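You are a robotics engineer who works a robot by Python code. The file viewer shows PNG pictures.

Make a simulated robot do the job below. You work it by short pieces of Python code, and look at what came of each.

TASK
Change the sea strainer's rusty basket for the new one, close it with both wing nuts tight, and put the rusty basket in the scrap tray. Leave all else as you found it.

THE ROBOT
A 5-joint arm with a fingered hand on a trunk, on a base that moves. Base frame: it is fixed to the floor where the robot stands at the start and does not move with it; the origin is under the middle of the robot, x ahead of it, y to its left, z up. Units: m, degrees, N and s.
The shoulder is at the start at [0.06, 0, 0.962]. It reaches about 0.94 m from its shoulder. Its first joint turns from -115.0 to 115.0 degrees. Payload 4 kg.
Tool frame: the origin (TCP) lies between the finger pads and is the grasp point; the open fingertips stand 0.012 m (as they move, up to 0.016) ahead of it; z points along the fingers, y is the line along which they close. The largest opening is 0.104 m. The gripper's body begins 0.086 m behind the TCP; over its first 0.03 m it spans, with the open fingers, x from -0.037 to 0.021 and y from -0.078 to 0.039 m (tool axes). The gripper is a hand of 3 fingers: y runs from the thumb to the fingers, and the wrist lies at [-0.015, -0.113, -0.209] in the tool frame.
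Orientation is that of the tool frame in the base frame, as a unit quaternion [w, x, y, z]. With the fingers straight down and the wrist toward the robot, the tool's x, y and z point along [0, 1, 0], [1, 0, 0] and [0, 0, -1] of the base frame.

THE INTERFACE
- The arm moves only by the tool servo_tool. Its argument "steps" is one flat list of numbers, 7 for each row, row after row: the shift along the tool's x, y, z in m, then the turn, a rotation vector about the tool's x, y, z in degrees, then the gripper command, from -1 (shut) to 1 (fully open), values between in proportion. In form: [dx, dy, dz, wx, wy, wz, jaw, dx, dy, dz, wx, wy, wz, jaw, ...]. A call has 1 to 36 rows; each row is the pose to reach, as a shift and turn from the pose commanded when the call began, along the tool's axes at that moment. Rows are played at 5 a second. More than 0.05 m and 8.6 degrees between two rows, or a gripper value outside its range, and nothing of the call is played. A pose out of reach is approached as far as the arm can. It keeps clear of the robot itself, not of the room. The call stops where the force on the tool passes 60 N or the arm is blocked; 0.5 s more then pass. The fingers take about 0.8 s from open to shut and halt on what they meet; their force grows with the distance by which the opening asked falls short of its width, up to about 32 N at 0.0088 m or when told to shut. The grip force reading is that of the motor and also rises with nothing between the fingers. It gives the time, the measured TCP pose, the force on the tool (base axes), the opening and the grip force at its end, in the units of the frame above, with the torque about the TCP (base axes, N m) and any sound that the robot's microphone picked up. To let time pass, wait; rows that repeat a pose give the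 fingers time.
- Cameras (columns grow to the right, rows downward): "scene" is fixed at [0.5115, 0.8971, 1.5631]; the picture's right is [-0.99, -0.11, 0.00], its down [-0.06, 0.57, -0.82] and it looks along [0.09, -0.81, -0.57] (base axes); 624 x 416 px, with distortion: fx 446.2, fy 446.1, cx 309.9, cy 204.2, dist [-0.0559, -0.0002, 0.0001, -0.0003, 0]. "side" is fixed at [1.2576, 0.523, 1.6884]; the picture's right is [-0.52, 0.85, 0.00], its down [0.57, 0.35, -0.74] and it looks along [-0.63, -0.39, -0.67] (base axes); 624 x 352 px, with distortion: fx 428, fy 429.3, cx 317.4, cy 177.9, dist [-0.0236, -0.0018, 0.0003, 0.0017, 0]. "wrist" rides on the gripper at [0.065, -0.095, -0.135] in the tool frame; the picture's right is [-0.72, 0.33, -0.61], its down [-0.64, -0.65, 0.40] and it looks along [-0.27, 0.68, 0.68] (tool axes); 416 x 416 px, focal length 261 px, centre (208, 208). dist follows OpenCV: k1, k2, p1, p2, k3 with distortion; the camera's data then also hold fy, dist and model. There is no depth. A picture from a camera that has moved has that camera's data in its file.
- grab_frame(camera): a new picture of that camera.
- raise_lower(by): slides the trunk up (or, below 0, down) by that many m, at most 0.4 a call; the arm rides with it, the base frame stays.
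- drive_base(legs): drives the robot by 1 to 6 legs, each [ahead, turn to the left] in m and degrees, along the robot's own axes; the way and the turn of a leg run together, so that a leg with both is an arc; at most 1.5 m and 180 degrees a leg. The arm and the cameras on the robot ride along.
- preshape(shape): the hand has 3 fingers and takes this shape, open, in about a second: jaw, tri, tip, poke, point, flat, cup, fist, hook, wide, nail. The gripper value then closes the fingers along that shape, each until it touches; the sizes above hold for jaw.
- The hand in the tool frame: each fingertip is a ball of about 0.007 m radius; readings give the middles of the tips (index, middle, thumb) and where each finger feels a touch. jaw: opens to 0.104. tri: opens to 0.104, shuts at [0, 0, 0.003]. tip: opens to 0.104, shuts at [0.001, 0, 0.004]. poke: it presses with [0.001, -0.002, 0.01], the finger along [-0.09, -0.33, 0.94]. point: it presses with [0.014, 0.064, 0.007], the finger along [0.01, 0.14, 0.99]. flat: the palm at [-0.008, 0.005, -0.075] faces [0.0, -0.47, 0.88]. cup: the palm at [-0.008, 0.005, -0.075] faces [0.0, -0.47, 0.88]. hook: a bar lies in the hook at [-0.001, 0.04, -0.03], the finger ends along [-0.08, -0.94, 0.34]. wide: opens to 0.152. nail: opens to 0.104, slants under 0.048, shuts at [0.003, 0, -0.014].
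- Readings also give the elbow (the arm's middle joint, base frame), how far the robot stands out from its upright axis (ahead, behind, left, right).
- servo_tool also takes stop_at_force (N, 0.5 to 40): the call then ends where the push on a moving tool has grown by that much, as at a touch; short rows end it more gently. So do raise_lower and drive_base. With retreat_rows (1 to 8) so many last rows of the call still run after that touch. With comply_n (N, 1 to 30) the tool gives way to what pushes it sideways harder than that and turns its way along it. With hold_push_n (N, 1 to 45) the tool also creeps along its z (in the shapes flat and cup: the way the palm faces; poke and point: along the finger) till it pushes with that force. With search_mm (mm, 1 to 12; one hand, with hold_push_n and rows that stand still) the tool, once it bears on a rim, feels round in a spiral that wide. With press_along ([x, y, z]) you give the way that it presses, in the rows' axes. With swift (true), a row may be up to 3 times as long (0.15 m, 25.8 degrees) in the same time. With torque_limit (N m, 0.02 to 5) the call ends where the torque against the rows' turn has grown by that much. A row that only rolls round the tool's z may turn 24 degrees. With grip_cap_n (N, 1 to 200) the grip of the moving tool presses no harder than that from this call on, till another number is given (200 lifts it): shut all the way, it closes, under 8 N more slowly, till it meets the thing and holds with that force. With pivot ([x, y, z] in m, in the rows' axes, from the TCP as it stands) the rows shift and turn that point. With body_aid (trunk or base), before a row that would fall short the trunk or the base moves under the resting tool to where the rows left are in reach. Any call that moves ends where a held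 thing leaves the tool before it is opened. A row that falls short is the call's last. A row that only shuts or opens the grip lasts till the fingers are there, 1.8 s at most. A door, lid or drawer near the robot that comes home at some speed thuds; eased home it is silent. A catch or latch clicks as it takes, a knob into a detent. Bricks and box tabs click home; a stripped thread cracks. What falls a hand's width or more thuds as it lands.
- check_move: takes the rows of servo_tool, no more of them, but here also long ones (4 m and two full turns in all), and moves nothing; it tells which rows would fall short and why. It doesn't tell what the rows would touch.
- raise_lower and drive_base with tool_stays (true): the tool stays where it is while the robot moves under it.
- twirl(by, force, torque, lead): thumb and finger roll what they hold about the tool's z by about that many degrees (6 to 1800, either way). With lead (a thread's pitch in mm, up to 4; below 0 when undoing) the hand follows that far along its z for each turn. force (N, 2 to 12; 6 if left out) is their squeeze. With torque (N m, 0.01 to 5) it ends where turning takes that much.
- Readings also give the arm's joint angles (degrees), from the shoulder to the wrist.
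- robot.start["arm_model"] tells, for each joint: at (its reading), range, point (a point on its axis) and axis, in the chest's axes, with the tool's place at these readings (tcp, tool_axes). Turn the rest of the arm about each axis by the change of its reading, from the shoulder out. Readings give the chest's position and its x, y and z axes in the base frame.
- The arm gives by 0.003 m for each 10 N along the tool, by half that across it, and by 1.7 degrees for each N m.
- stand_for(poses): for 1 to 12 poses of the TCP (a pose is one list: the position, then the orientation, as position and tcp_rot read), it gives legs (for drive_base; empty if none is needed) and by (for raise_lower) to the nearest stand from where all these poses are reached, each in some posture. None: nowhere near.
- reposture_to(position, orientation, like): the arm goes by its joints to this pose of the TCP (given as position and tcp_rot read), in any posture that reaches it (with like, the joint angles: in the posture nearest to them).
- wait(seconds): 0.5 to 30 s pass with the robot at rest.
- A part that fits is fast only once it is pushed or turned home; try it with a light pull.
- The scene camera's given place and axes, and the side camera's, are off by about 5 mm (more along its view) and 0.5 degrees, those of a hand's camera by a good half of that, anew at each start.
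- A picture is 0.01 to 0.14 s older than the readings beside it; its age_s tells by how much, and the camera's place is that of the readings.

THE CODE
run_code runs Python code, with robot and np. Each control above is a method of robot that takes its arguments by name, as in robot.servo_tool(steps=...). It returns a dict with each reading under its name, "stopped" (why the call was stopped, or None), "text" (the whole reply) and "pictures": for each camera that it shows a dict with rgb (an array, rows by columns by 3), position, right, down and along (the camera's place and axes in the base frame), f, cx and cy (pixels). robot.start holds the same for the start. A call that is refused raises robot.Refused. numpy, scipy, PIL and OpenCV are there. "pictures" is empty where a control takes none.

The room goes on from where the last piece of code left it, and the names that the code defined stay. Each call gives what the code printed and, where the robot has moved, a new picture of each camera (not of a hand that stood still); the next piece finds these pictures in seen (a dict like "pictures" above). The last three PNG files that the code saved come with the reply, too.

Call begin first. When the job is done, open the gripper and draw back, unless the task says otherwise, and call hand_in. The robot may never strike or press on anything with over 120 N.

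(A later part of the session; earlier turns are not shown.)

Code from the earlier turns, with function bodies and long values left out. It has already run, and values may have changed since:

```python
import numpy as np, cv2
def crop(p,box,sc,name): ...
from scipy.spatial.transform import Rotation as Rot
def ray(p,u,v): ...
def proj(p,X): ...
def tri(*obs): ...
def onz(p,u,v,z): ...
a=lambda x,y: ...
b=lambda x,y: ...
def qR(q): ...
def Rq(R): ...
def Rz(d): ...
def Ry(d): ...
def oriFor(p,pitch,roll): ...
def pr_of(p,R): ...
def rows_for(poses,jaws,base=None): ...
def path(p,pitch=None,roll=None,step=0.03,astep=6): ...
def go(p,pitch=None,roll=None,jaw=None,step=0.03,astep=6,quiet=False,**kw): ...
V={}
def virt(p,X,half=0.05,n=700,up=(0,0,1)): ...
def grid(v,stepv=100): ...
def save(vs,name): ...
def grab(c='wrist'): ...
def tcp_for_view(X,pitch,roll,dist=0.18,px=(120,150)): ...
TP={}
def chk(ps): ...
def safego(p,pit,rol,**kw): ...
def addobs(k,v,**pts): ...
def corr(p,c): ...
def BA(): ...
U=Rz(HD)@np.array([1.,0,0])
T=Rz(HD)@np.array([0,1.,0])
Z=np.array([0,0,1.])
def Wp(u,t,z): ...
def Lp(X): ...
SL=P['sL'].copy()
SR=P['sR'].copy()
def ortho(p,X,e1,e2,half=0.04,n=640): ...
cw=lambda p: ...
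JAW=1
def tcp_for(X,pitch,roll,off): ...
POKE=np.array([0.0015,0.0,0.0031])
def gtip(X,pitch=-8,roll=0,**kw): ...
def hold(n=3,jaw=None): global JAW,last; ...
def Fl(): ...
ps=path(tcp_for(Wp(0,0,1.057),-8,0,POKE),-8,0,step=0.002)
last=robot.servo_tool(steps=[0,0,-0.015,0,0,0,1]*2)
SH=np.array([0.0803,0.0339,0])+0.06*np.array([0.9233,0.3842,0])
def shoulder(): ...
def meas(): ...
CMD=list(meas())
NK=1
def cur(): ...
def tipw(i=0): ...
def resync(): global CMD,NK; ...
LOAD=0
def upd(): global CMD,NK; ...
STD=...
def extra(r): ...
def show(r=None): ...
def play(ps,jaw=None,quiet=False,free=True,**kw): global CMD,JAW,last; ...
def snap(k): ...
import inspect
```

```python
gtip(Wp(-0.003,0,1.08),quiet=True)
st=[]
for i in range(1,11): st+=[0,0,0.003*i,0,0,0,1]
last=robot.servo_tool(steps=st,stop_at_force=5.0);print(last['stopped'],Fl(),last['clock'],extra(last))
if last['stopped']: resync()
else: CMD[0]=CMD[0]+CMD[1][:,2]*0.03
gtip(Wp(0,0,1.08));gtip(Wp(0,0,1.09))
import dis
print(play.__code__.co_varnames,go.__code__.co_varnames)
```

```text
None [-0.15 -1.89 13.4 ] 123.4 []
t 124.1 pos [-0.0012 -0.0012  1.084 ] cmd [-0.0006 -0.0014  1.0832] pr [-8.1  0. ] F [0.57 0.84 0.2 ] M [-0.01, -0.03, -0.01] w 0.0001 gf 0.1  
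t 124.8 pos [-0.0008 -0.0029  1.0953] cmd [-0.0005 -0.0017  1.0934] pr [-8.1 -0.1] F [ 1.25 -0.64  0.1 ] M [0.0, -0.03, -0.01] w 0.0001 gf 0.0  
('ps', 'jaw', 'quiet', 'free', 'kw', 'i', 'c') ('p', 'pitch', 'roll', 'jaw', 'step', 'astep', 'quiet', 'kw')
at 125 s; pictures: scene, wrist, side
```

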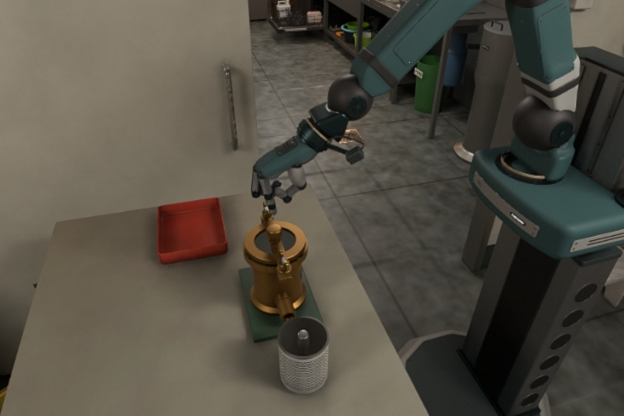

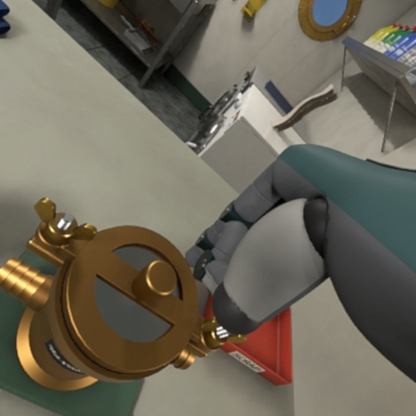

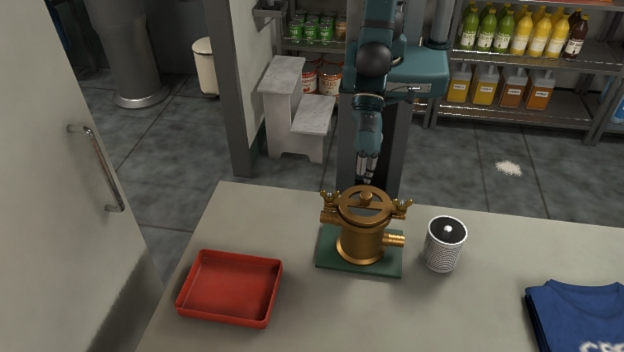

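```python
POKE=np.array([0.0026,-0.0007,0.0033]);PP=-6
def circ(S,th,z,r=0.0185):
    X=np.array([S[0],S[1],z])+r*(U*np.cos(np.radians(th))+T*np.sin(np.radians(th)));return X
def ptip(X,pitch=PP):
    p=tcp_for(X,pitch,0,POKE);return (p,oriFor(p,pitch,0))
def tq(S):
    X=tipw()-S;f=np.array(last.get('mean force',last['ft_force']));return round(float(np.cross(X,-f)[2]),3)
def tang(S):
    d=tipw()-S;return round(float(np.degrees(np.arctan2(d@T,d@U))),0),round(float(np.hypot(d@T,d@U))*1000,1)
gtip(circ(SR,30,1.09),PP,quiet=True);gtip(circ(SR,30,1.06),PP,step=0.01,quiet=True);gtip(circ(SR,30,1.05),PP,step=0.01);gtip(circ(SR,30,1.042),PP,step=0.01)
for th in range(45,131,7):
    play([ptip(circ(SR,th,1.042))]*3,quiet=True,free=False)
    print(th,tang(SR),Fl(),tq(SR),last['fingertips'][0],extra(last))
    if np.linalg.norm(Fl())>25:break
TH=th
```

```text
t 127.5 pos [ 0.0166 -0.0718  1.0529] cmd [ 0.016  -0.0709  1.0533] pr [-6.1 -0.4] F [ 0.16  0.37 -0.1 ] M [-0.02, -0.03, 0.03] w 0.0001 gf 0.0  
t 128.1 pos [ 0.018  -0.072   1.0451] cmd [ 0.0162 -0.0709  1.0453] pr [-6.1 -0.4] F [ 0.27 -0.66 -0.2 ] M [0.0, -0.01, -0.01] w 0.0001 gf 0.1  
45 (47.0, 19.2) [-0.27 -0.22 -0.02] -0.001 [0.0026, -0.0007, 0.0033] []
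52 (51.0, 19.0) [-0.01 -0.09  0.01] 0.001 [0.0026, -0.0007, 0.0033] []
59 (59.0, 18.9) [-0.04 -0.54  0.21] 0.005 [0.0026, -0.0007, 0.0033] []
66 (61.0, 19.4) [-0.25  0.02  0.15] -0.004 [0.0026, -0.0007, 0.0033] []
73 (73.0, 19.5) [-0.31  0.   -0.5 ] -0.006 [0.0026, -0.0007, 0.0033] []
t 132.8 pos [ 0.0036 -0.0616  1.0463] cmd [ 0.0031 -0.0618  1.0454] pr [-6.1  0.2] F [ 0.99 -0.15  0.35] M [-0.01, -0.02, -0.01] w 0.0001 gf 0.1  ['touch: [[0.0008, -0.0049, 0.0023], -, -]']
80 (73.0, 18.8) [ 0.99 -0.15  0.35] 0.019 [0.0024, 0.001, 0.0033] ['touch: [[0.0008, -0.0049, 0.0023], -, -]']
t 133.5 pos [ 0.0029 -0.0608  1.0443] cmd [ 0.0009 -0.0615  1.0454] pr [-6.1  0.3] F [2.01 0.73 0.21] M [-0.01, 0.01, 0.02] w 0.0001 gf 0.1  ['touch: [[-0.0005, -0.0032, 0.003], -, -]']
87 (73.0, 18.3) [2.01 0.73 0.21] 0.031 [0.0013, 0.0019, 0.0044] ['touch: [[-0.0005, -0.0032, 0.003], -, -]']
t 134.4 pos [ 0.001  -0.0595  1.0451] cmd [-0.0014 -0.0615  1.0454] pr [-6.2  0.6] F [4.14 1.28 0.18] M [0.02, 0.02, 0.03] w 0.0001 gf 0.0  ['touch: [[-0.0005, -0.0035, 0.0034], -, -]']
94 (79.0, 19.2) [4.14 1.28 0.18] 0.073 [0.0013, 0.0019, 0.0044] ['touch: [[-0.0005, -0.0035, 0.0034], -, -]']
t 135.2 pos [-0.0026 -0.0613  1.0453] cmd [-0.0036 -0.0618  1.0454] pr [-6.2  0.3] F [4.1  0.66 0.02] M [0.02, -0.01, 0.02] w 0.0001 gf 0.1  ['touch: [[-0.0012, -0.0062, 0.0023], -, -]']
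101 (99.0, 19.0) [4.1  0.66 0.02] 0.079 [0.0027, -0.001, 0.0022] ['touch: [[-0.0012, -0.0062, 0.0023], -, -]']
t 136.0 pos [-0.0042 -0.0623  1.0455] cmd [-0.0058 -0.0624  1.0454] pr [-6.2  0.2] F [ 4.1   0.18 -0.08] M [-0.02, -0.04, 0.01] w 0.0001 gf 0.0  ['touch: [[-0.0007, -0.0061, 0.0021], -, -]']
108 (106.0, 19.3) [ 4.1   0.18 -0.08] 0.077 [0.0033, -0.0019, 0.0017] ['touch: [[-0.0007, -0.0061, 0.0021], -, -]']
t 137.1 pos [-0.007  -0.0618  1.0443] cmd [-0.0079 -0.0632  1.0454] pr [-6.1  0.2] F [1.6  1.42 0.22] M [-0.01, -0.01, 0.0] w 0.0001 gf 0.0  ['touch: [[-0.0022, -0.003, 0.0027], -, -]']
115 (112.0, 18.2) [1.6  1.42 0.22] 0.037 [0.0013, -0.0003, 0.0029] ['touch: [[-0.0022, -0.003, 0.0027], -, -]']
t 137.9 pos [-0.0086 -0.0635  1.0439] cmd [-0.0099 -0.0643  1.0454] pr [-6.1 -0. ] F [2.04 2.47 0.11] M [0.0, -0.02, -0.01] w 0.0001 gf 0.1  ['touch: [[-0.002, -0.0025, 0.0028], -, -]']
122 (119.0, 17.3) [2.04 2.47 0.11] 0.051 [0.0013, -0.0003, 0.0029] ['touch: [[-0.002, -0.0025, 0.0028], -, -]']
t 138.6 pos [-0.0107 -0.0641  1.0439] cmd [-0.0118 -0.0656  1.0454] pr [-6.2 -0.2] F [2.03 2.44 0.38] M [0.01, -0.01, 0.0] w 0.0001 gf 0.1  ['touch: [[-0.0024, -0.0018, 0.003], -, -]']
129 (126.0, 17.9) [2.03 2.44 0.38] 0.055 [0.0013, -0.0003, 0.0029] ['touch: [[-0.0024, -0.0018, 0.003], -, -]']
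at 139 s; pictures: scene, wrist, side
```

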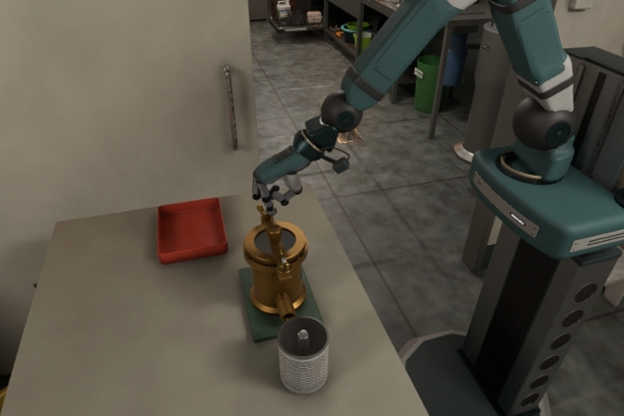

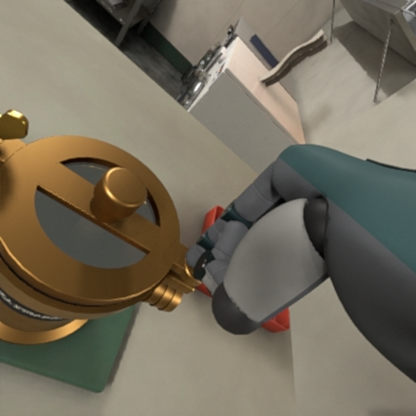

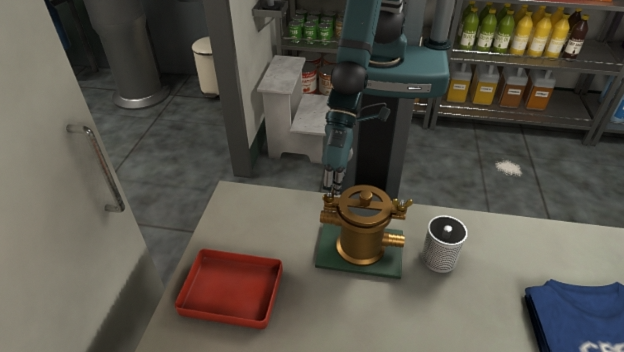

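```python
def arc(S,th0,th1,z0,z1=None,dth=8,r=0.0185,chunk=45,fmax=8,verbose=True):
    z1=z0 if z1 is None else z1
    n=int(np.ceil(abs(th1-th0)/dth));ths=np.linspace(th0,th1,n+1)[1:];zs=np.linspace(z0,z1,n+1)[1:]
    m=max(1,int(round(chunk/dth)));out=[]
    global last,CMD
    for i in range(0,n,m):
        ps=[ptip(circ(S,a,z,r)) for a,z in zip(ths[i:i+m],zs[i:i+m])];ps+=[ps[-1]]*2
        last=robot.servo_tool(steps=rows_for(ps,[JAW]*len(ps)));CMD=[np.array(ps[-1][0]),ps[-1][1]]
        a=ths[min(i+m,n)-1]
        if verbose:print(round(a),tang(S),Fl(),tq(S),'T' if 'touch' in last else '-',last['stopped'] or '')
        if last['stopped']: resync();return a
        if np.linalg.norm(Fl())>fmax: print('force');return a
    return a
TH=arc(SR,TH,68+360,1.042,1.043)
def leave(S,th,z,back=-15,r=0.0185):
    play([ptip(circ(S,th+back/2,z,r)),ptip(circ(S,th+back,z,r))],quiet=True,free=False)
    gtip(circ(S,th+back,z+0.02,r),PP,step=0.008,quiet=True);gtip(circ(S,th+back,1.11,r),PP,quiet=True)
leave(SR,TH,1.043)
def viewside(S,pitch=-20,dist=0.16,px=(115,140)):
    p=tcp_for_view(S,pitch,0,dist,px);return p
print(Lp(viewside(SR)),Lp(viewside(SL)),Lp(viewside(SR,-30)))
```

```text
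176 (172.0, 21.2) [-0.6   0.97 -0.05] 0.019 T 
223 (-141.0, 18.9) [-0.94  0.82  0.48] 0.023 T 
271 (-89.0, 18.4) [-2.78 -0.12  0.63] 0.051 T 
318 (-44.0, 19.2) [-0.83 -1.38 -0.32] 0.03 T 
365 (5.0, 18.9) [ 0.54 -1.83 -0.18] 0.035 T 
412 (55.0, 18.2) [ 2.64  0.09 -0.71] 0.039 T 
428 (56.0, 19.4) [2.58 0.37 0.11] 0.038 T 
[-0.0337 -0.1583  1.023 ] [-0.01   -0.0091  1.0237] [-0.03   -0.1596  1.0224]
at 154 s; pictures: scene, wrist, side
```

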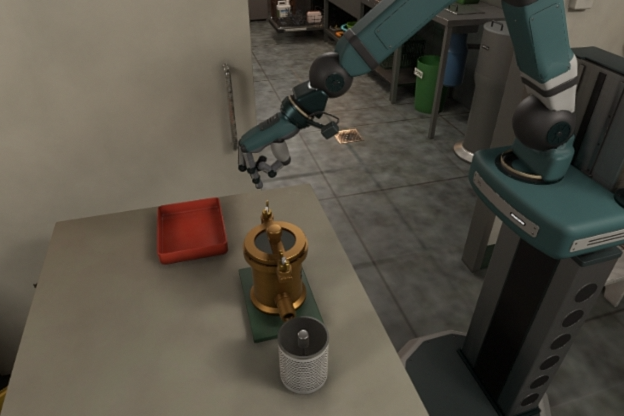

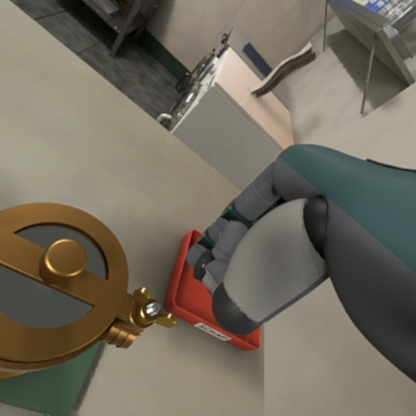

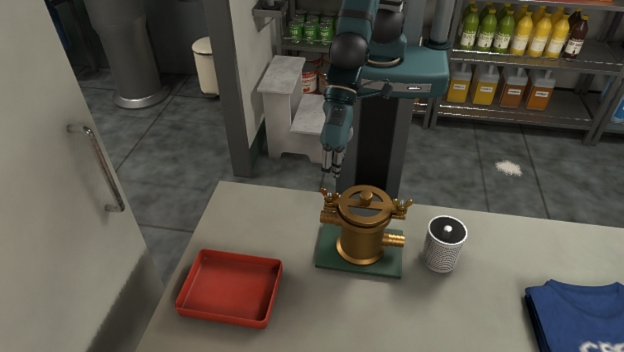

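```python
def lookR(k):
    go(Wp(-0.01,-0.17,1.10),-20,0,quiet=True)
    ok=safego(Wp(0.0,-0.165,1.005),-35,0);hold(2);snap(k)
    go(Wp(-0.01,-0.17,1.10),-20,0,quiet=True)
    return ortho(cw(V[k]),SR,-T,Z)
save([ortho(cw(V[3]),SR,-T,Z),lookR(20)],'a.png');print(Lp(V[20]['position']))
```

```text
[-0.1261 -0.0548  1.062 ]
at 158 s; pictures: scene, wrist, side, a.png
```

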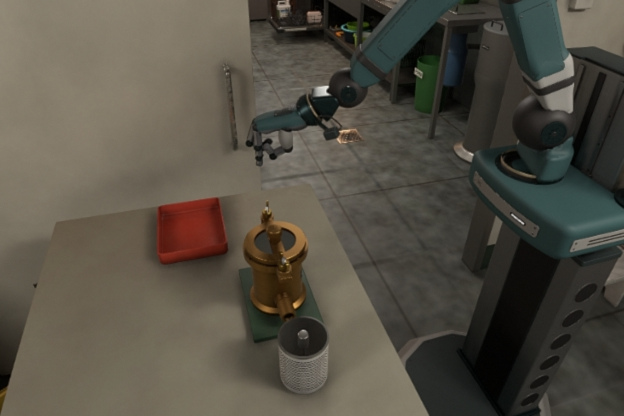

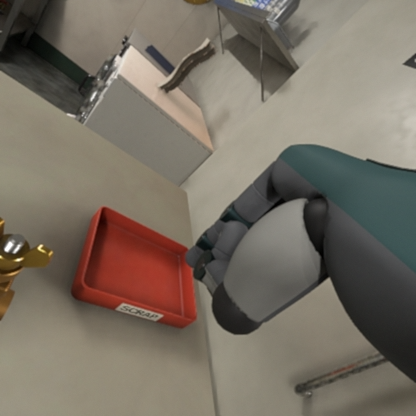

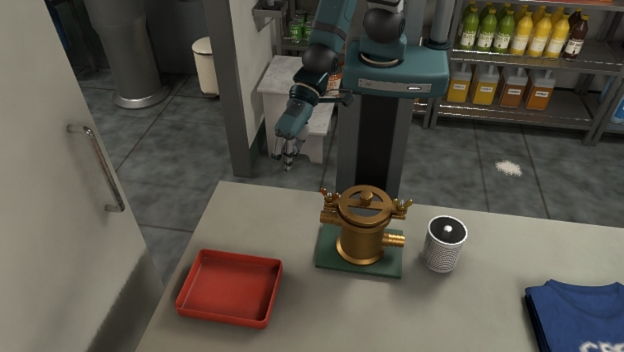

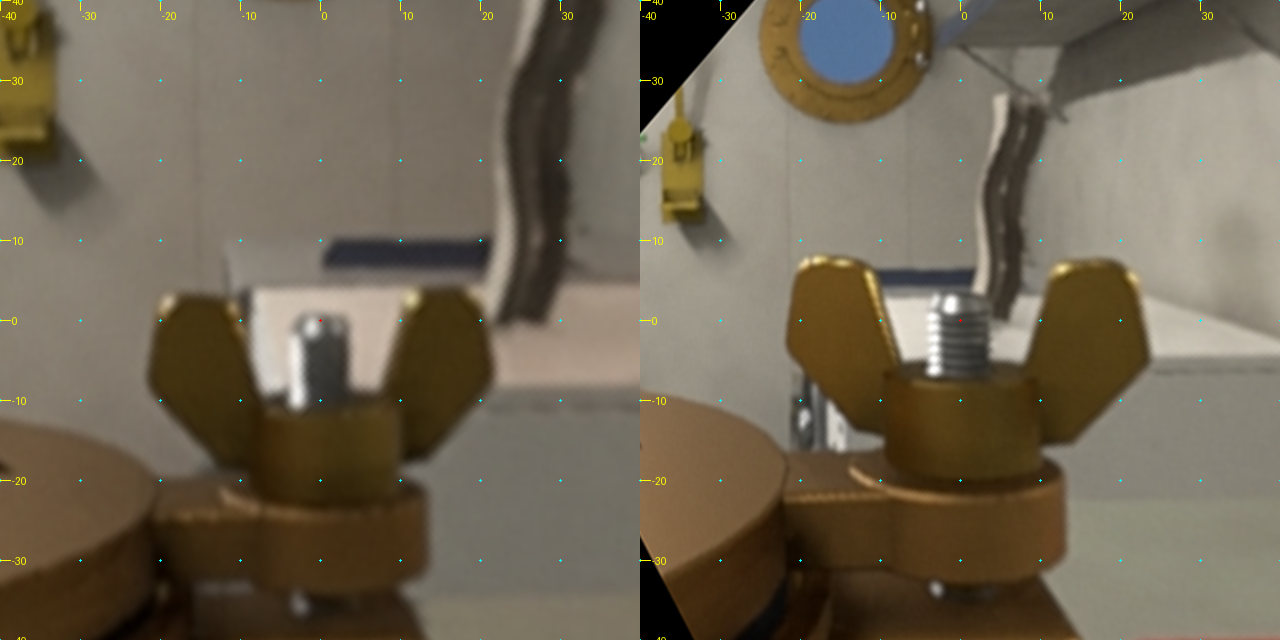

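```python
turns={'R':68+360}
def enter(S,th,z,r=0.0185):
    gtip(circ(S,th,1.10,r),PP,quiet=True);gtip(circ(S,th,z+0.025,r),PP,step=0.01,quiet=True)
    for dz in(0.016,0.008,0):
        gtip(circ(S,th,z+dz,r),PP,step=0.005,quiet=True)
        if np.linalg.norm(Fl())>3: print('contact on entry',dz,Fl());gtip(circ(S,th,z+0.03,r),PP,quiet=True);return False
    return True
if enter(SL,35,1.043):
    TH=arc(SL,35,63,1.043,dth=7,chunk=28)
    TH=arc(SL,TH,140,1.043,dth=7,chunk=7,fmax=20)
    TH=arc(SL,TH,68+360,1.043,fmax=12)
    turns['L']=TH
    leave(SL,TH,1.043)
```

```text
63 (64.0, 19.0) [-0.06 -0.06  0.07] -0.0 T 
70 (64.0, 19.1) [ 1.15 -0.64  0.43] 0.025 - 
77 (69.0, 18.3) [ 1.44 -0.45 -0.17] 0.028 T 
84 (78.0, 18.1) [ 2.06 -0.34 -0.06] 0.038 T 
91 (81.0, 18.6) [3.07 0.12 0.6 ] 0.056 T 
98 (92.0, 17.7) [3.13 0.21 0.49] 0.056 T 
105 (107.0, 17.6) [ 1.74  0.63 -0.5 ] 0.032 T 
112 (102.0, 18.3) [ 0.74  1.16 -0.09] 0.018 T 
119 (115.0, 18.2) [2.34 1.27 0.04] 0.048 T 
126 (120.0, 17.3) [ 2.21  1.42 -0.07] 0.045 T 
133 (127.0, 17.8) [1.69 1.38 0.52] 0.039 T 
140 (130.0, 16.9) [-0.14  3.    1.29] 0.031 T 
188 (-175.0, 16.8) [-0.95  3.51  0.21] 0.06 T 
236 (-119.0, 18.0) [-2.79  1.47  0.58] 0.057 T 
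284 (-67.0, 20.2) [-2.45 -0.43  0.14] 0.049 T 
332 (-28.0, 21.6) [-0.94 -2.18  0.43] 0.051 T 
380 (16.0, 21.9) [ 0.59 -2.2   0.94] 0.05 T 
428 (57.0, 19.9) [ 1.82 -1.45 -0.11] 0.046 T 
t 188.1 pos [0.0121 0.0916 1.0454] cmd [0.0117 0.0903 1.0464] pr [-6.   0.2] F [ 0.34 -0.47 -1.  ] M [-0.02, -0.03, -0.01] w 0.0001 gf 0.1  ['touch: [[0.0041, -0.0071, 0.0026], -, -]']
at 190 s; pictures: scene, wrist, side
```

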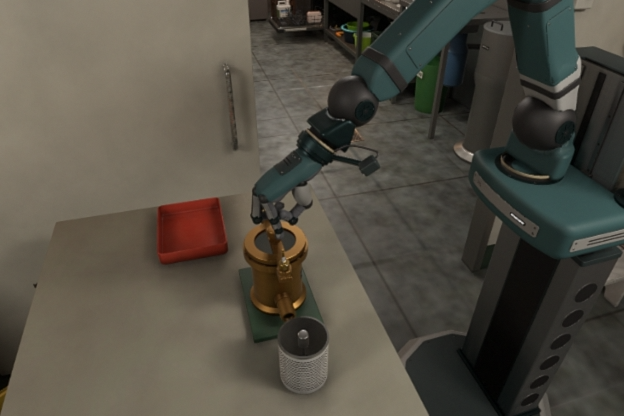

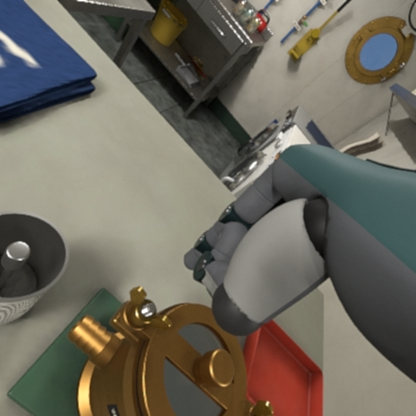

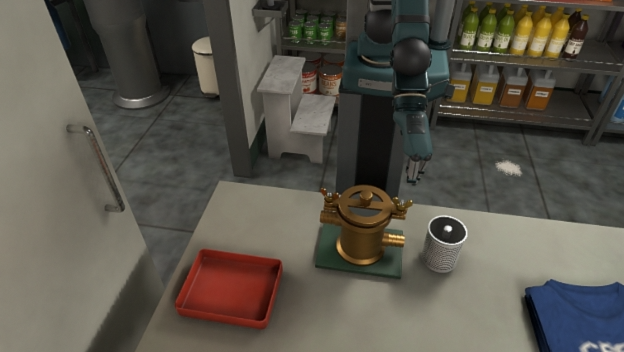

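```python
def zf(th): return 1.0425+0.00125*(th-68)/360
th0=turns['R']
if enter(SR,th0-25,zf(th0)):
    TH=arc(SR,th0-25,th0+720,zf(th0),zf(th0+720),dth=10,chunk=90);turns['R']=TH
    leave(SR,TH,zf(TH))
save([ortho(cw(V[20]),SR,-T,Z),lookR(21)],'a.png');print(turns)
```

```text
492 (130.0, 20.4) [ 2.12  1.53 -0.22] 0.053 T 
582 (-137.0, 19.5) [-2.26  2.24  1.62] 0.062 T 
671 (-50.0, 19.6) [-1.34 -1.43  0.43] 0.038 T 
761 (32.0, 18.4) [ 1.54 -1.56  0.63] 0.039 T 
850 (129.0, 17.8) [2.55 1.17 0.14] 0.048 T 
939 (-144.0, 18.3) [-2.19  2.14  0.17] 0.055 T 
1029 (-43.0, 23.4) [-0.25 -1.91 -0.13] 0.037 T 
1118 (25.0, 21.2) [ 0.97 -1.19  0.12] 0.032 T 
1148 (52.0, 17.5) [2.29 0.2  0.69] 0.029 T 
t 217.5 pos [ 0.01   -0.0664  1.0497] cmd [ 0.011  -0.0652  1.0496] pr [-6.  0.] F [-0.28  0.12 -0.6 ] M [0.0, 0.04, -0.05] w 0.0001 gf 0.0  ['touch: [[0.0025, -0.0039, 0.0029], -, -]']
{'R': np.float64(1148.0), 'L': np.float64(428.0)}
at 224 s; pictures: scene, wrist, side, a.png
```

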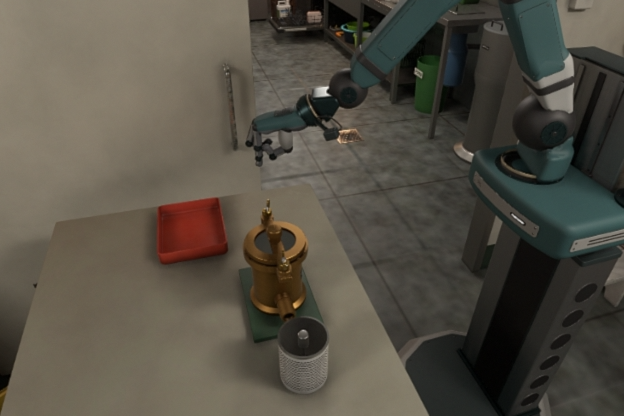

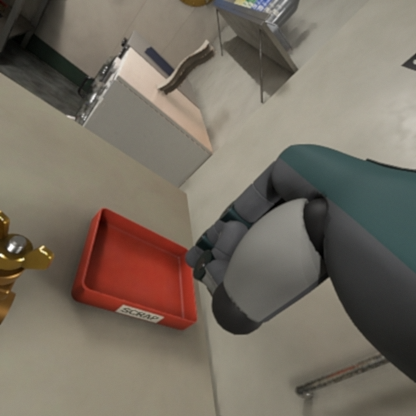

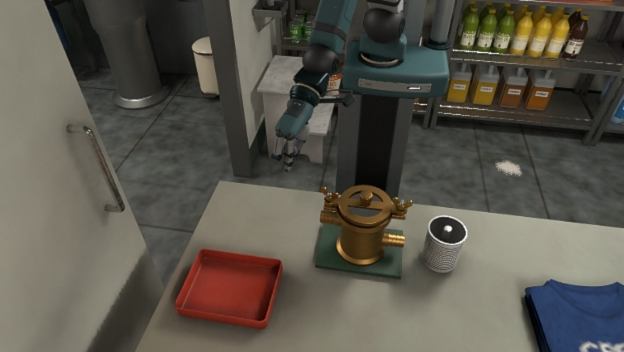

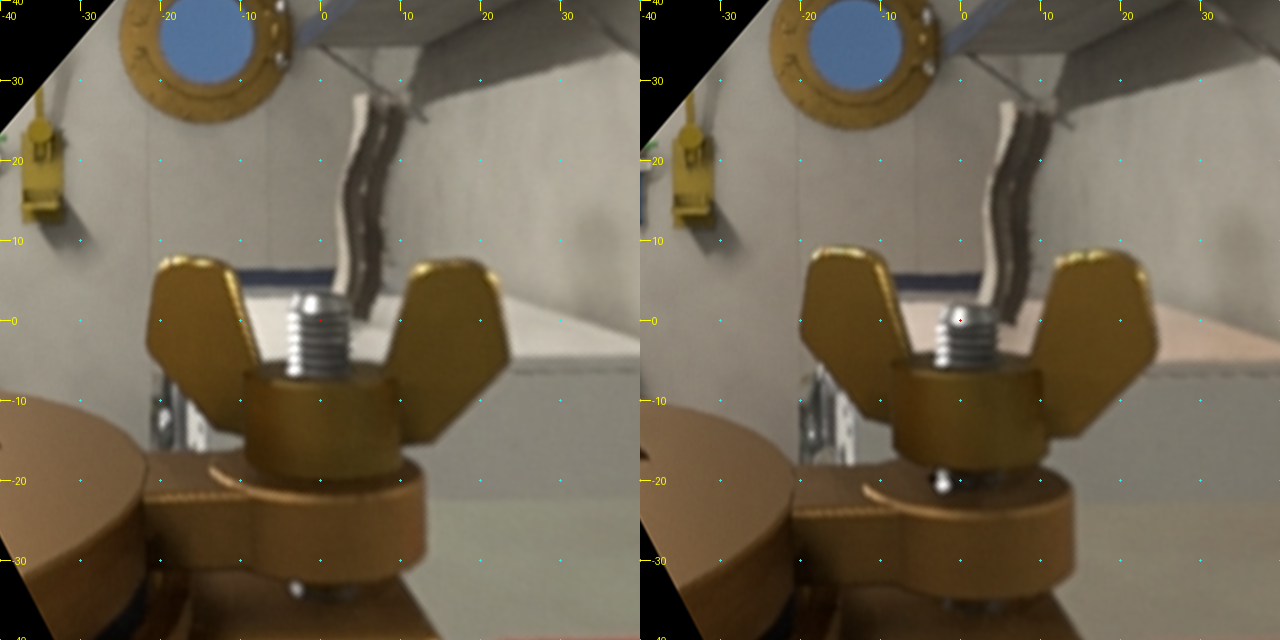

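```python
def spin(key,S,th1,fmax=8,need=True,chunk=180):
    """walk the wing to finger angle th1; returns log"""
    global last,CMD
    th0=turns[key];sg=np.sign(th1-th0);lows=0;log=[]
    a=th0
    while (th1-a)*sg>1:
        b=a+sg*min(chunk,abs(th1-a))
        a2=arc(S,a,b,zf(a),zf(b),dth=12,chunk=chunk,fmax=fmax,verbose=False)
        log.append((int(a2),tq(S),round(float(Fl()[2]),1),'T' if 'touch' in last else '-'));a=a2;turns[key]=float(a)
        if np.linalg.norm(Fl())>fmax or last['stopped']:break
        lows=lows+1 if abs(tq(S))<0.012 else 0
        if need and lows>=1: print('low torque');break
    print(log)
th0=turns['R']
if enter(SR,th0-25,zf(th0)):
    arc(SR,th0-25,th0,zf(th0),verbose=False)
    spin('R',SR,68+3600)
    leave(SR,turns['R'],zf(turns['R']))
save([lookR(22)],'a.png');print(turns)
```

```text
low torque
[(1328, 0.048, 0.9, 'T'), (1508, 0.037, -1.0, 'T'), (1688, -0.004, -0.3, '-')]
{'R': 1688.0, 'L': np.float64(428.0)}
at 248 s; pictures: scene, wrist, side, a.png
```

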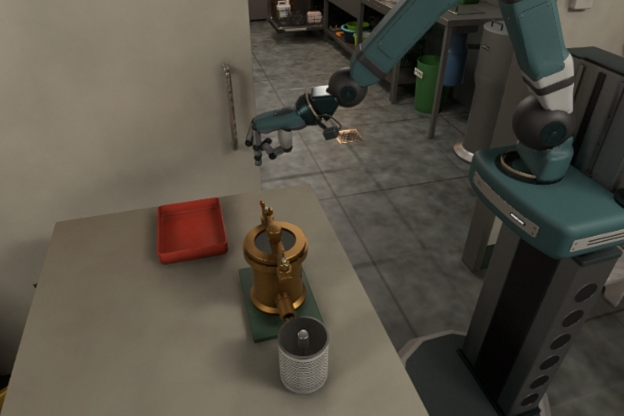

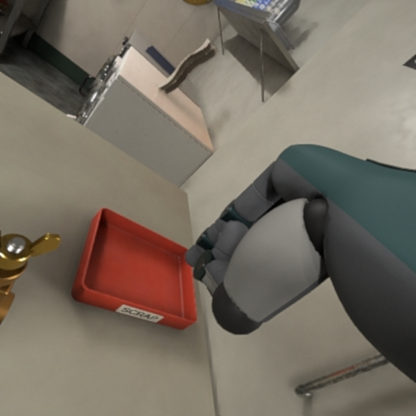

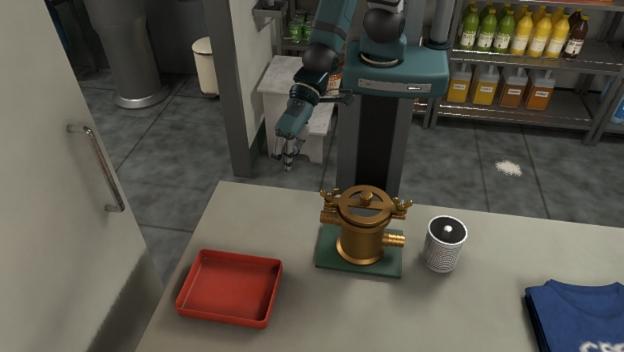

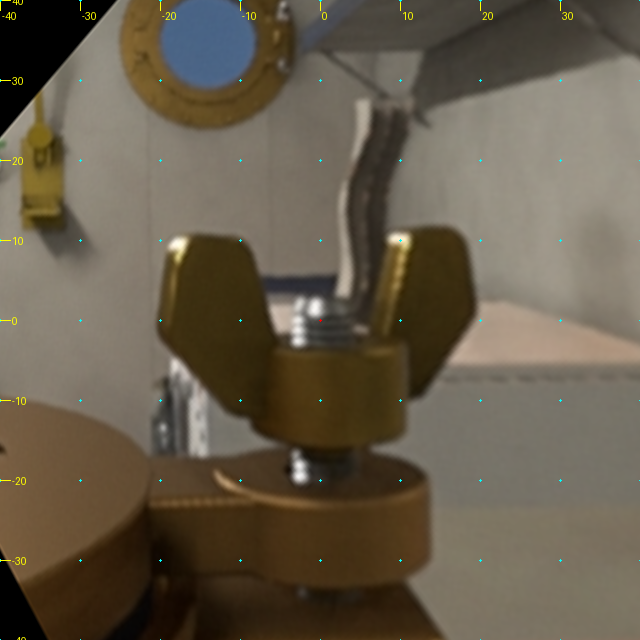

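```python
th0=turns['R']
if enter(SR,th0-10,zf(th0)):
    turns['R']=arc(SR,th0-10,th0+175,zf(th0),zf(th0+180),dth=6,chunk=18)
    leave(SR,turns['R'],zf(turns['R']))
save([ortho(cw(V[22]),SR,-T,Z),lookR(23)],'a.png');print(turns)
```

```text
1696 (-103.0, 16.0) [-0.18  0.26  0.18] 0.004 - 
1714 (-83.0, 15.3) [ 0.25 -0.02  0.03] -0.004 - 
1732 (-67.0, 17.0) [-0.26 -0.17 -0.11] 0.005 - 
1750 (-44.0, 15.6) [ 0.18 -0.32 -0.4 ] 0.002 - 
1768 (-26.0, 17.6) [-0.3   0.2  -0.04] -0.001 - 
1785 (-6.0, 18.7) [-0.01 -0.3  -0.2 ] 0.006 - 
1803 (10.0, 17.3) [ 0.1  -0.03  0.15] 0.001 - 
1821 (28.0, 18.4) [-0.34  0.07 -0.1 ] -0.004 - 
1839 (47.0, 19.9) [0.16 0.02 0.1 ] 0.002 - 
1857 (58.0, 20.5) [-0.18 -0.02 -0.44] -0.003 - 
1863 (65.0, 19.8) [-0.48 -0.19 -0.33] -0.007 - 
{'R': np.float64(1863.0), 'L': np.float64(428.0)}
at 272 s; pictures: scene, wrist, side, a.png
```

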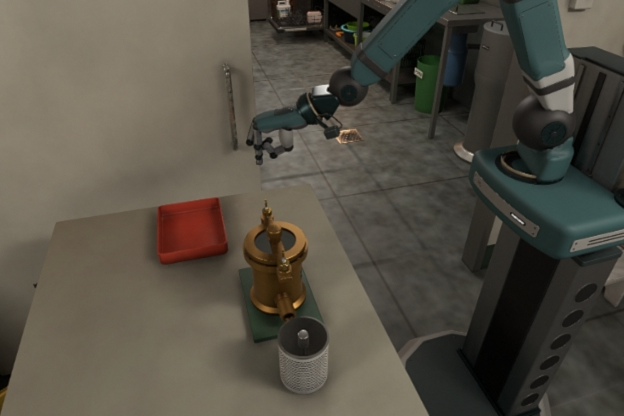

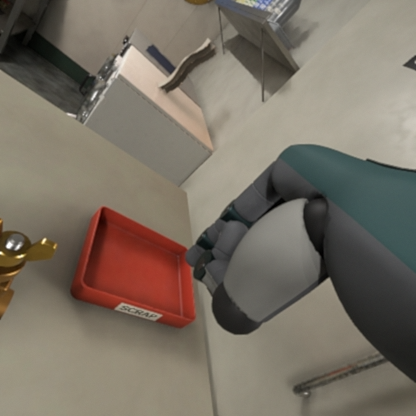

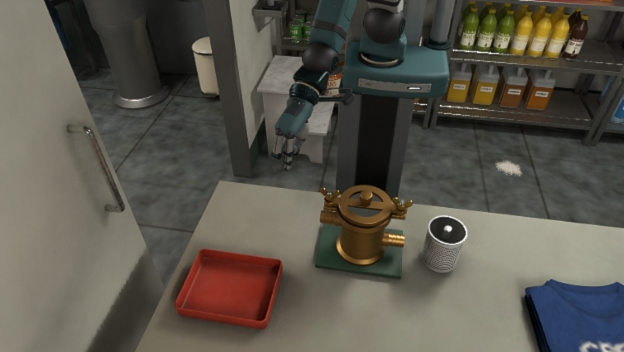

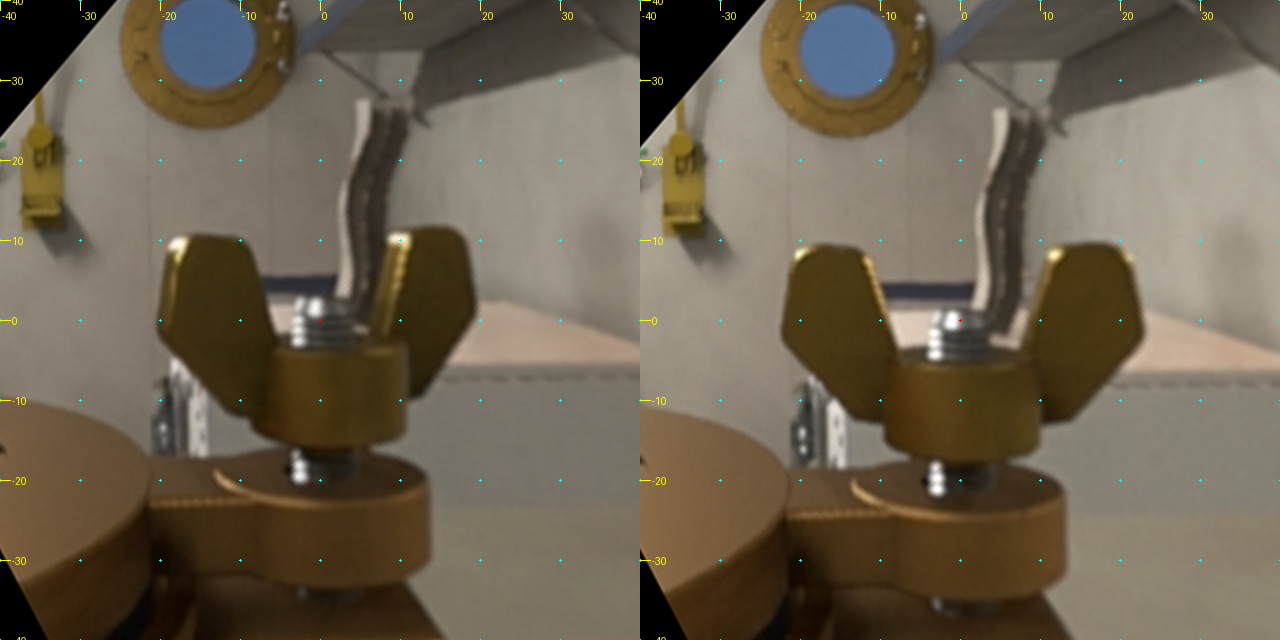

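```python
th0=turns['L']
if enter(SL,th0-25,zf(th0)):
    arc(SL,th0-25,th0,zf(th0),verbose=False)
    spin('L',SL,68+1440-90)
    turns['L']=arc(SL,turns['L'],68+1440+180,zf(turns['L']),zf(68+1440),dth=7.5,chunk=22)
    print(turns)
```

```text
[(608, 0.038, 0.1, 'T'), (788, 0.04, -0.9, 'T'), (968, 0.041, 0.0, 'T'), (1148, 0.047, -0.8, 'T'), (1328, 0.036, 2.6, 'T'), (1418, 0.05, 1.9, 'T')]
1440 (-1.0, 8.7) [-4.16 -6.29  2.19] 0.055 T 
1463 (55.0, 6.9) [ -7.12 -15.58   3.22] 0.022 T 
force
{'R': np.float64(1863.0), 'L': np.float64(1463.0)}
at 304 s; pictures: scene, wrist, side
```

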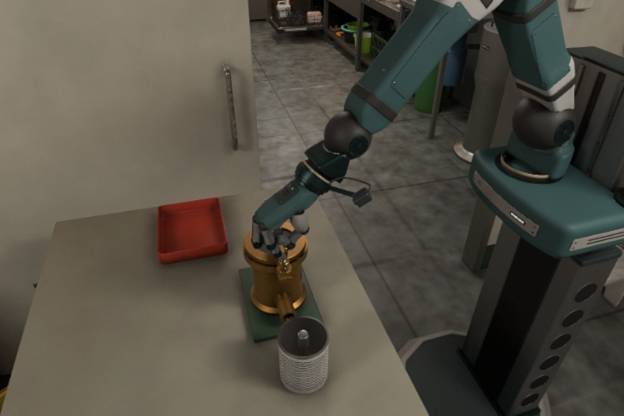

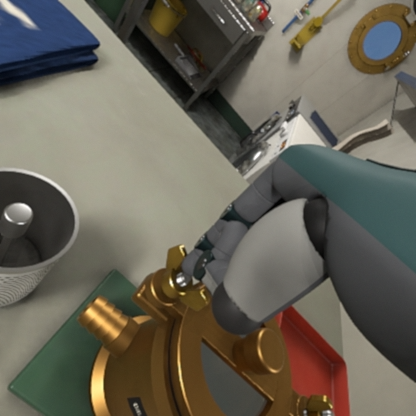

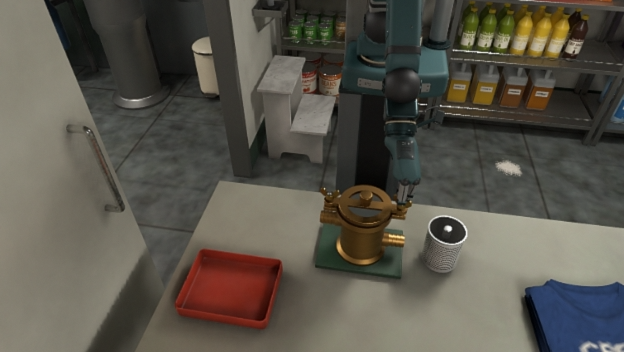

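```python
show();print(last['fingertips'],last.get('touch'))
p,R=cur();pm,Rm=meas();print('rot diff',np.degrees(Rot.from_matrix(Rm@R.T).as_rotvec()))
q=p-0.002*U-0.005*T
play([(q,R)]*2,free=False)
play([(q+Z*0.008,R),(q+Z*0.016,R),(q+Z*0.03,R),(q+Z*0.04,R),(q+Z*0.04,R)],free=False)
p,R=cur();pm,Rm=meas();print('rot diff',np.degrees(Rot.from_matrix(Rm@R.T).as_rotvec()),Lp(pm)-Lp(p))
```

```text
t 304.2 pos [0.0142 0.0803 1.0523] cmd [0.0176 0.0827 1.0506] pr [-6.2 -0.1] F [ -7.12 -15.58   3.22] M [0.0, 0.02, 0.21] w 0.0001 gf 0.1  ['touch: [[0.0089, -0.0059, -0.0006], -, -]']
[[0.0045, -0.0096, -0.0027], [-0.009, -0.0039, -0.0469], [0.0064, -0.0039, -0.0418]] [[0.0089, -0.0059, -0.0006], None, None]
rot diff [ 0.2124 -0.0626 -0.0435]
t 304.8 pos [0.0121 0.0787 1.053 ] cmd [0.0156 0.0777 1.0506] pr [-6.2 -0.3] F [-5.48 -6.8   3.5 ] M [0.0, 0.05, 0.07] w 0.0001 gf 0.1  ['touch: [[0.008, -0.0045, 0.0015], -, -]']
t 306.6 pos [0.0146 0.0779 1.0915] cmd [0.0156 0.0777 1.0906] pr [-6.2 -0.1] F [-0.83  0.35  0.1 ] M [-0.03, -0.01, 0.04] w 0.0001 gf 0.0  
rot diff [ 0.0121 -0.1897 -0.4108] [-0.001   0.0002  0.0009]
at 307 s; pictures: scene, wrist, side
```

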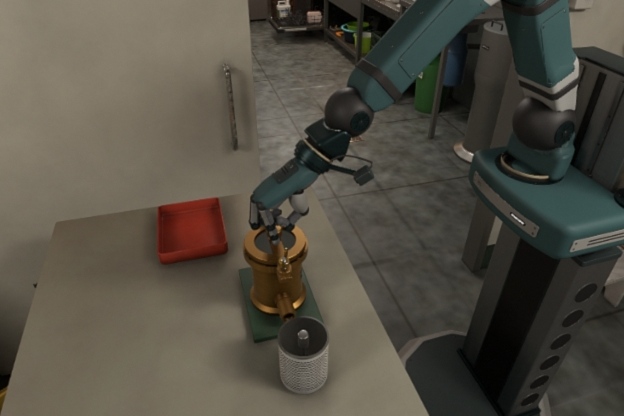

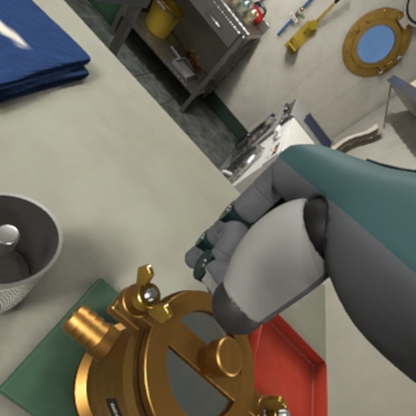

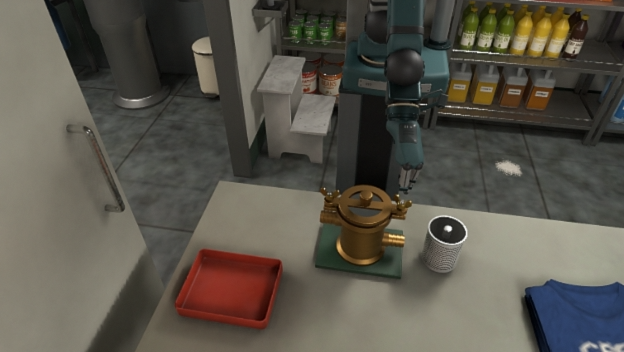

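```python
print(last['fingertips'])
def looktop(k,X=None,dist=0.24,pit=25):
    X=Wp(0,0,1.05) if X is None else X
    p=tcp_for_view(X,pit,0,dist)
    p0,_=cur()
    if p0[2]<1.11: go([p0[0],p0[1],1.11],quiet=True)
    safego(p,pit,0);hold(2);snap(k);return cw(V[k])
v=looktop(24)
save([ortho(v,SL+Z*0.007,-T,U),ortho(v,SR+Z*0.007,-T,U)],'a.png')
```

```text
[[0.0029, -0.0008, 0.0034], [-0.009, -0.0039, -0.0469], [0.0064, -0.0039, -0.0418]]
at 310 s; pictures: scene, wrist, side, a.png
```

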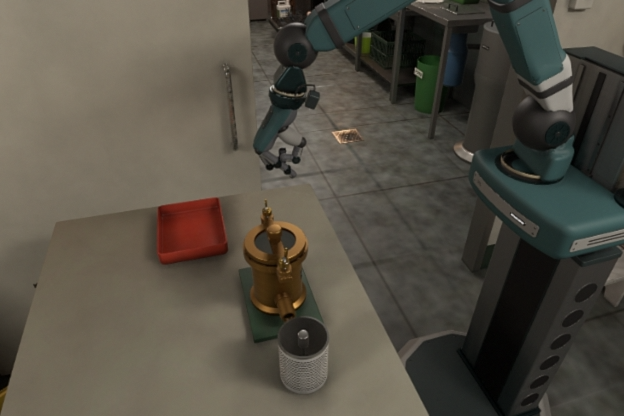

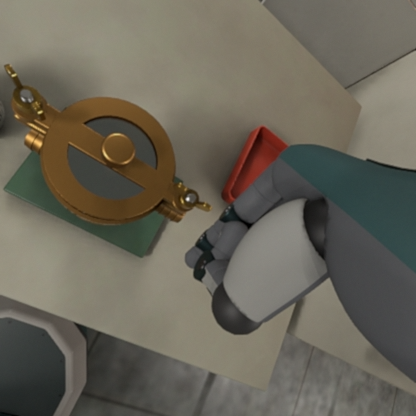

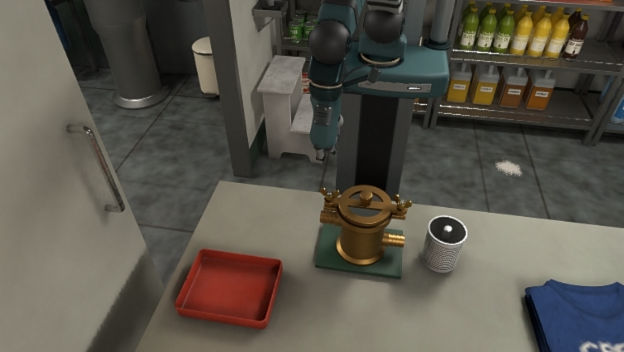

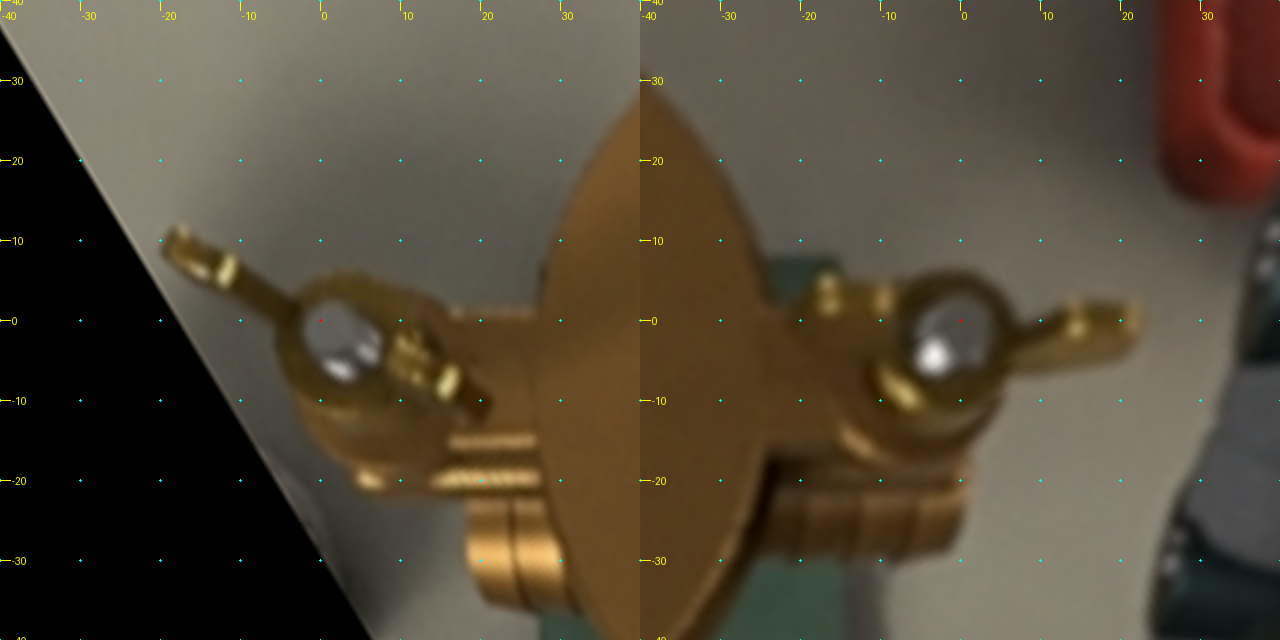

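```python
def zf(th): return 1.0405+0.00125*(th-68)/360
def circ(S,th,z,r=0.0185):
    c,s_=np.cos(np.radians(th)),np.sin(np.radians(th))
    return np.array([S[0],S[1],z])+r*(U*c+T*s_)+U*0.001
go(Wp(0,0,1.13),PP,0,quiet=True)
if enter(SL,10,zf(1450)):
    turns['L']=arc(SL,1450,1440+180+72,zf(1450),zf(1550),dth=7.5,chunk=22)
    leave(SL,turns['L'],zf(1550))
v=looktop(25)
save([ortho(v,SL+Z*0.007,-T,U),ortho(v,SR+Z*0.007,-T,U)],'a.png')
```

```text
1472 (34.0, 18.5) [ 0.43 -0.34 -0.42] 0.01 - 
1494 (47.0, 21.5) [ 1.8  -1.39  0.35] 0.049 T 
1516 (70.0, 19.3) [ 0.16 -0.16 -0.07] 0.004 - 
1538 (90.0, 20.1) [ 0.21 -0.   -0.33] 0.004 - 
1560 (115.0, 18.3) [-0.06  0.2   0.55] 0.001 - 
1582 (133.0, 17.7) [ 0.04  0.22 -0.12] 0.003 - 
1604 (161.0, 17.3) [-0.03  0.16  0.4 ] 0.003 - 
1626 (179.0, 17.8) [-0.52  0.06 -0.19] 0.001 - 
1648 (-154.0, 15.7) [ 0.15 -0.17  0.33] -0.003 - 
1670 (-128.0, 16.4) [ 0.08 -0.3   0.22] -0.004 - 
1692 (-106.0, 16.1) [ 0.18 -0.21 -0.17] -0.004 -
at 334 s; pictures: scene, wrist, side, a.png
```

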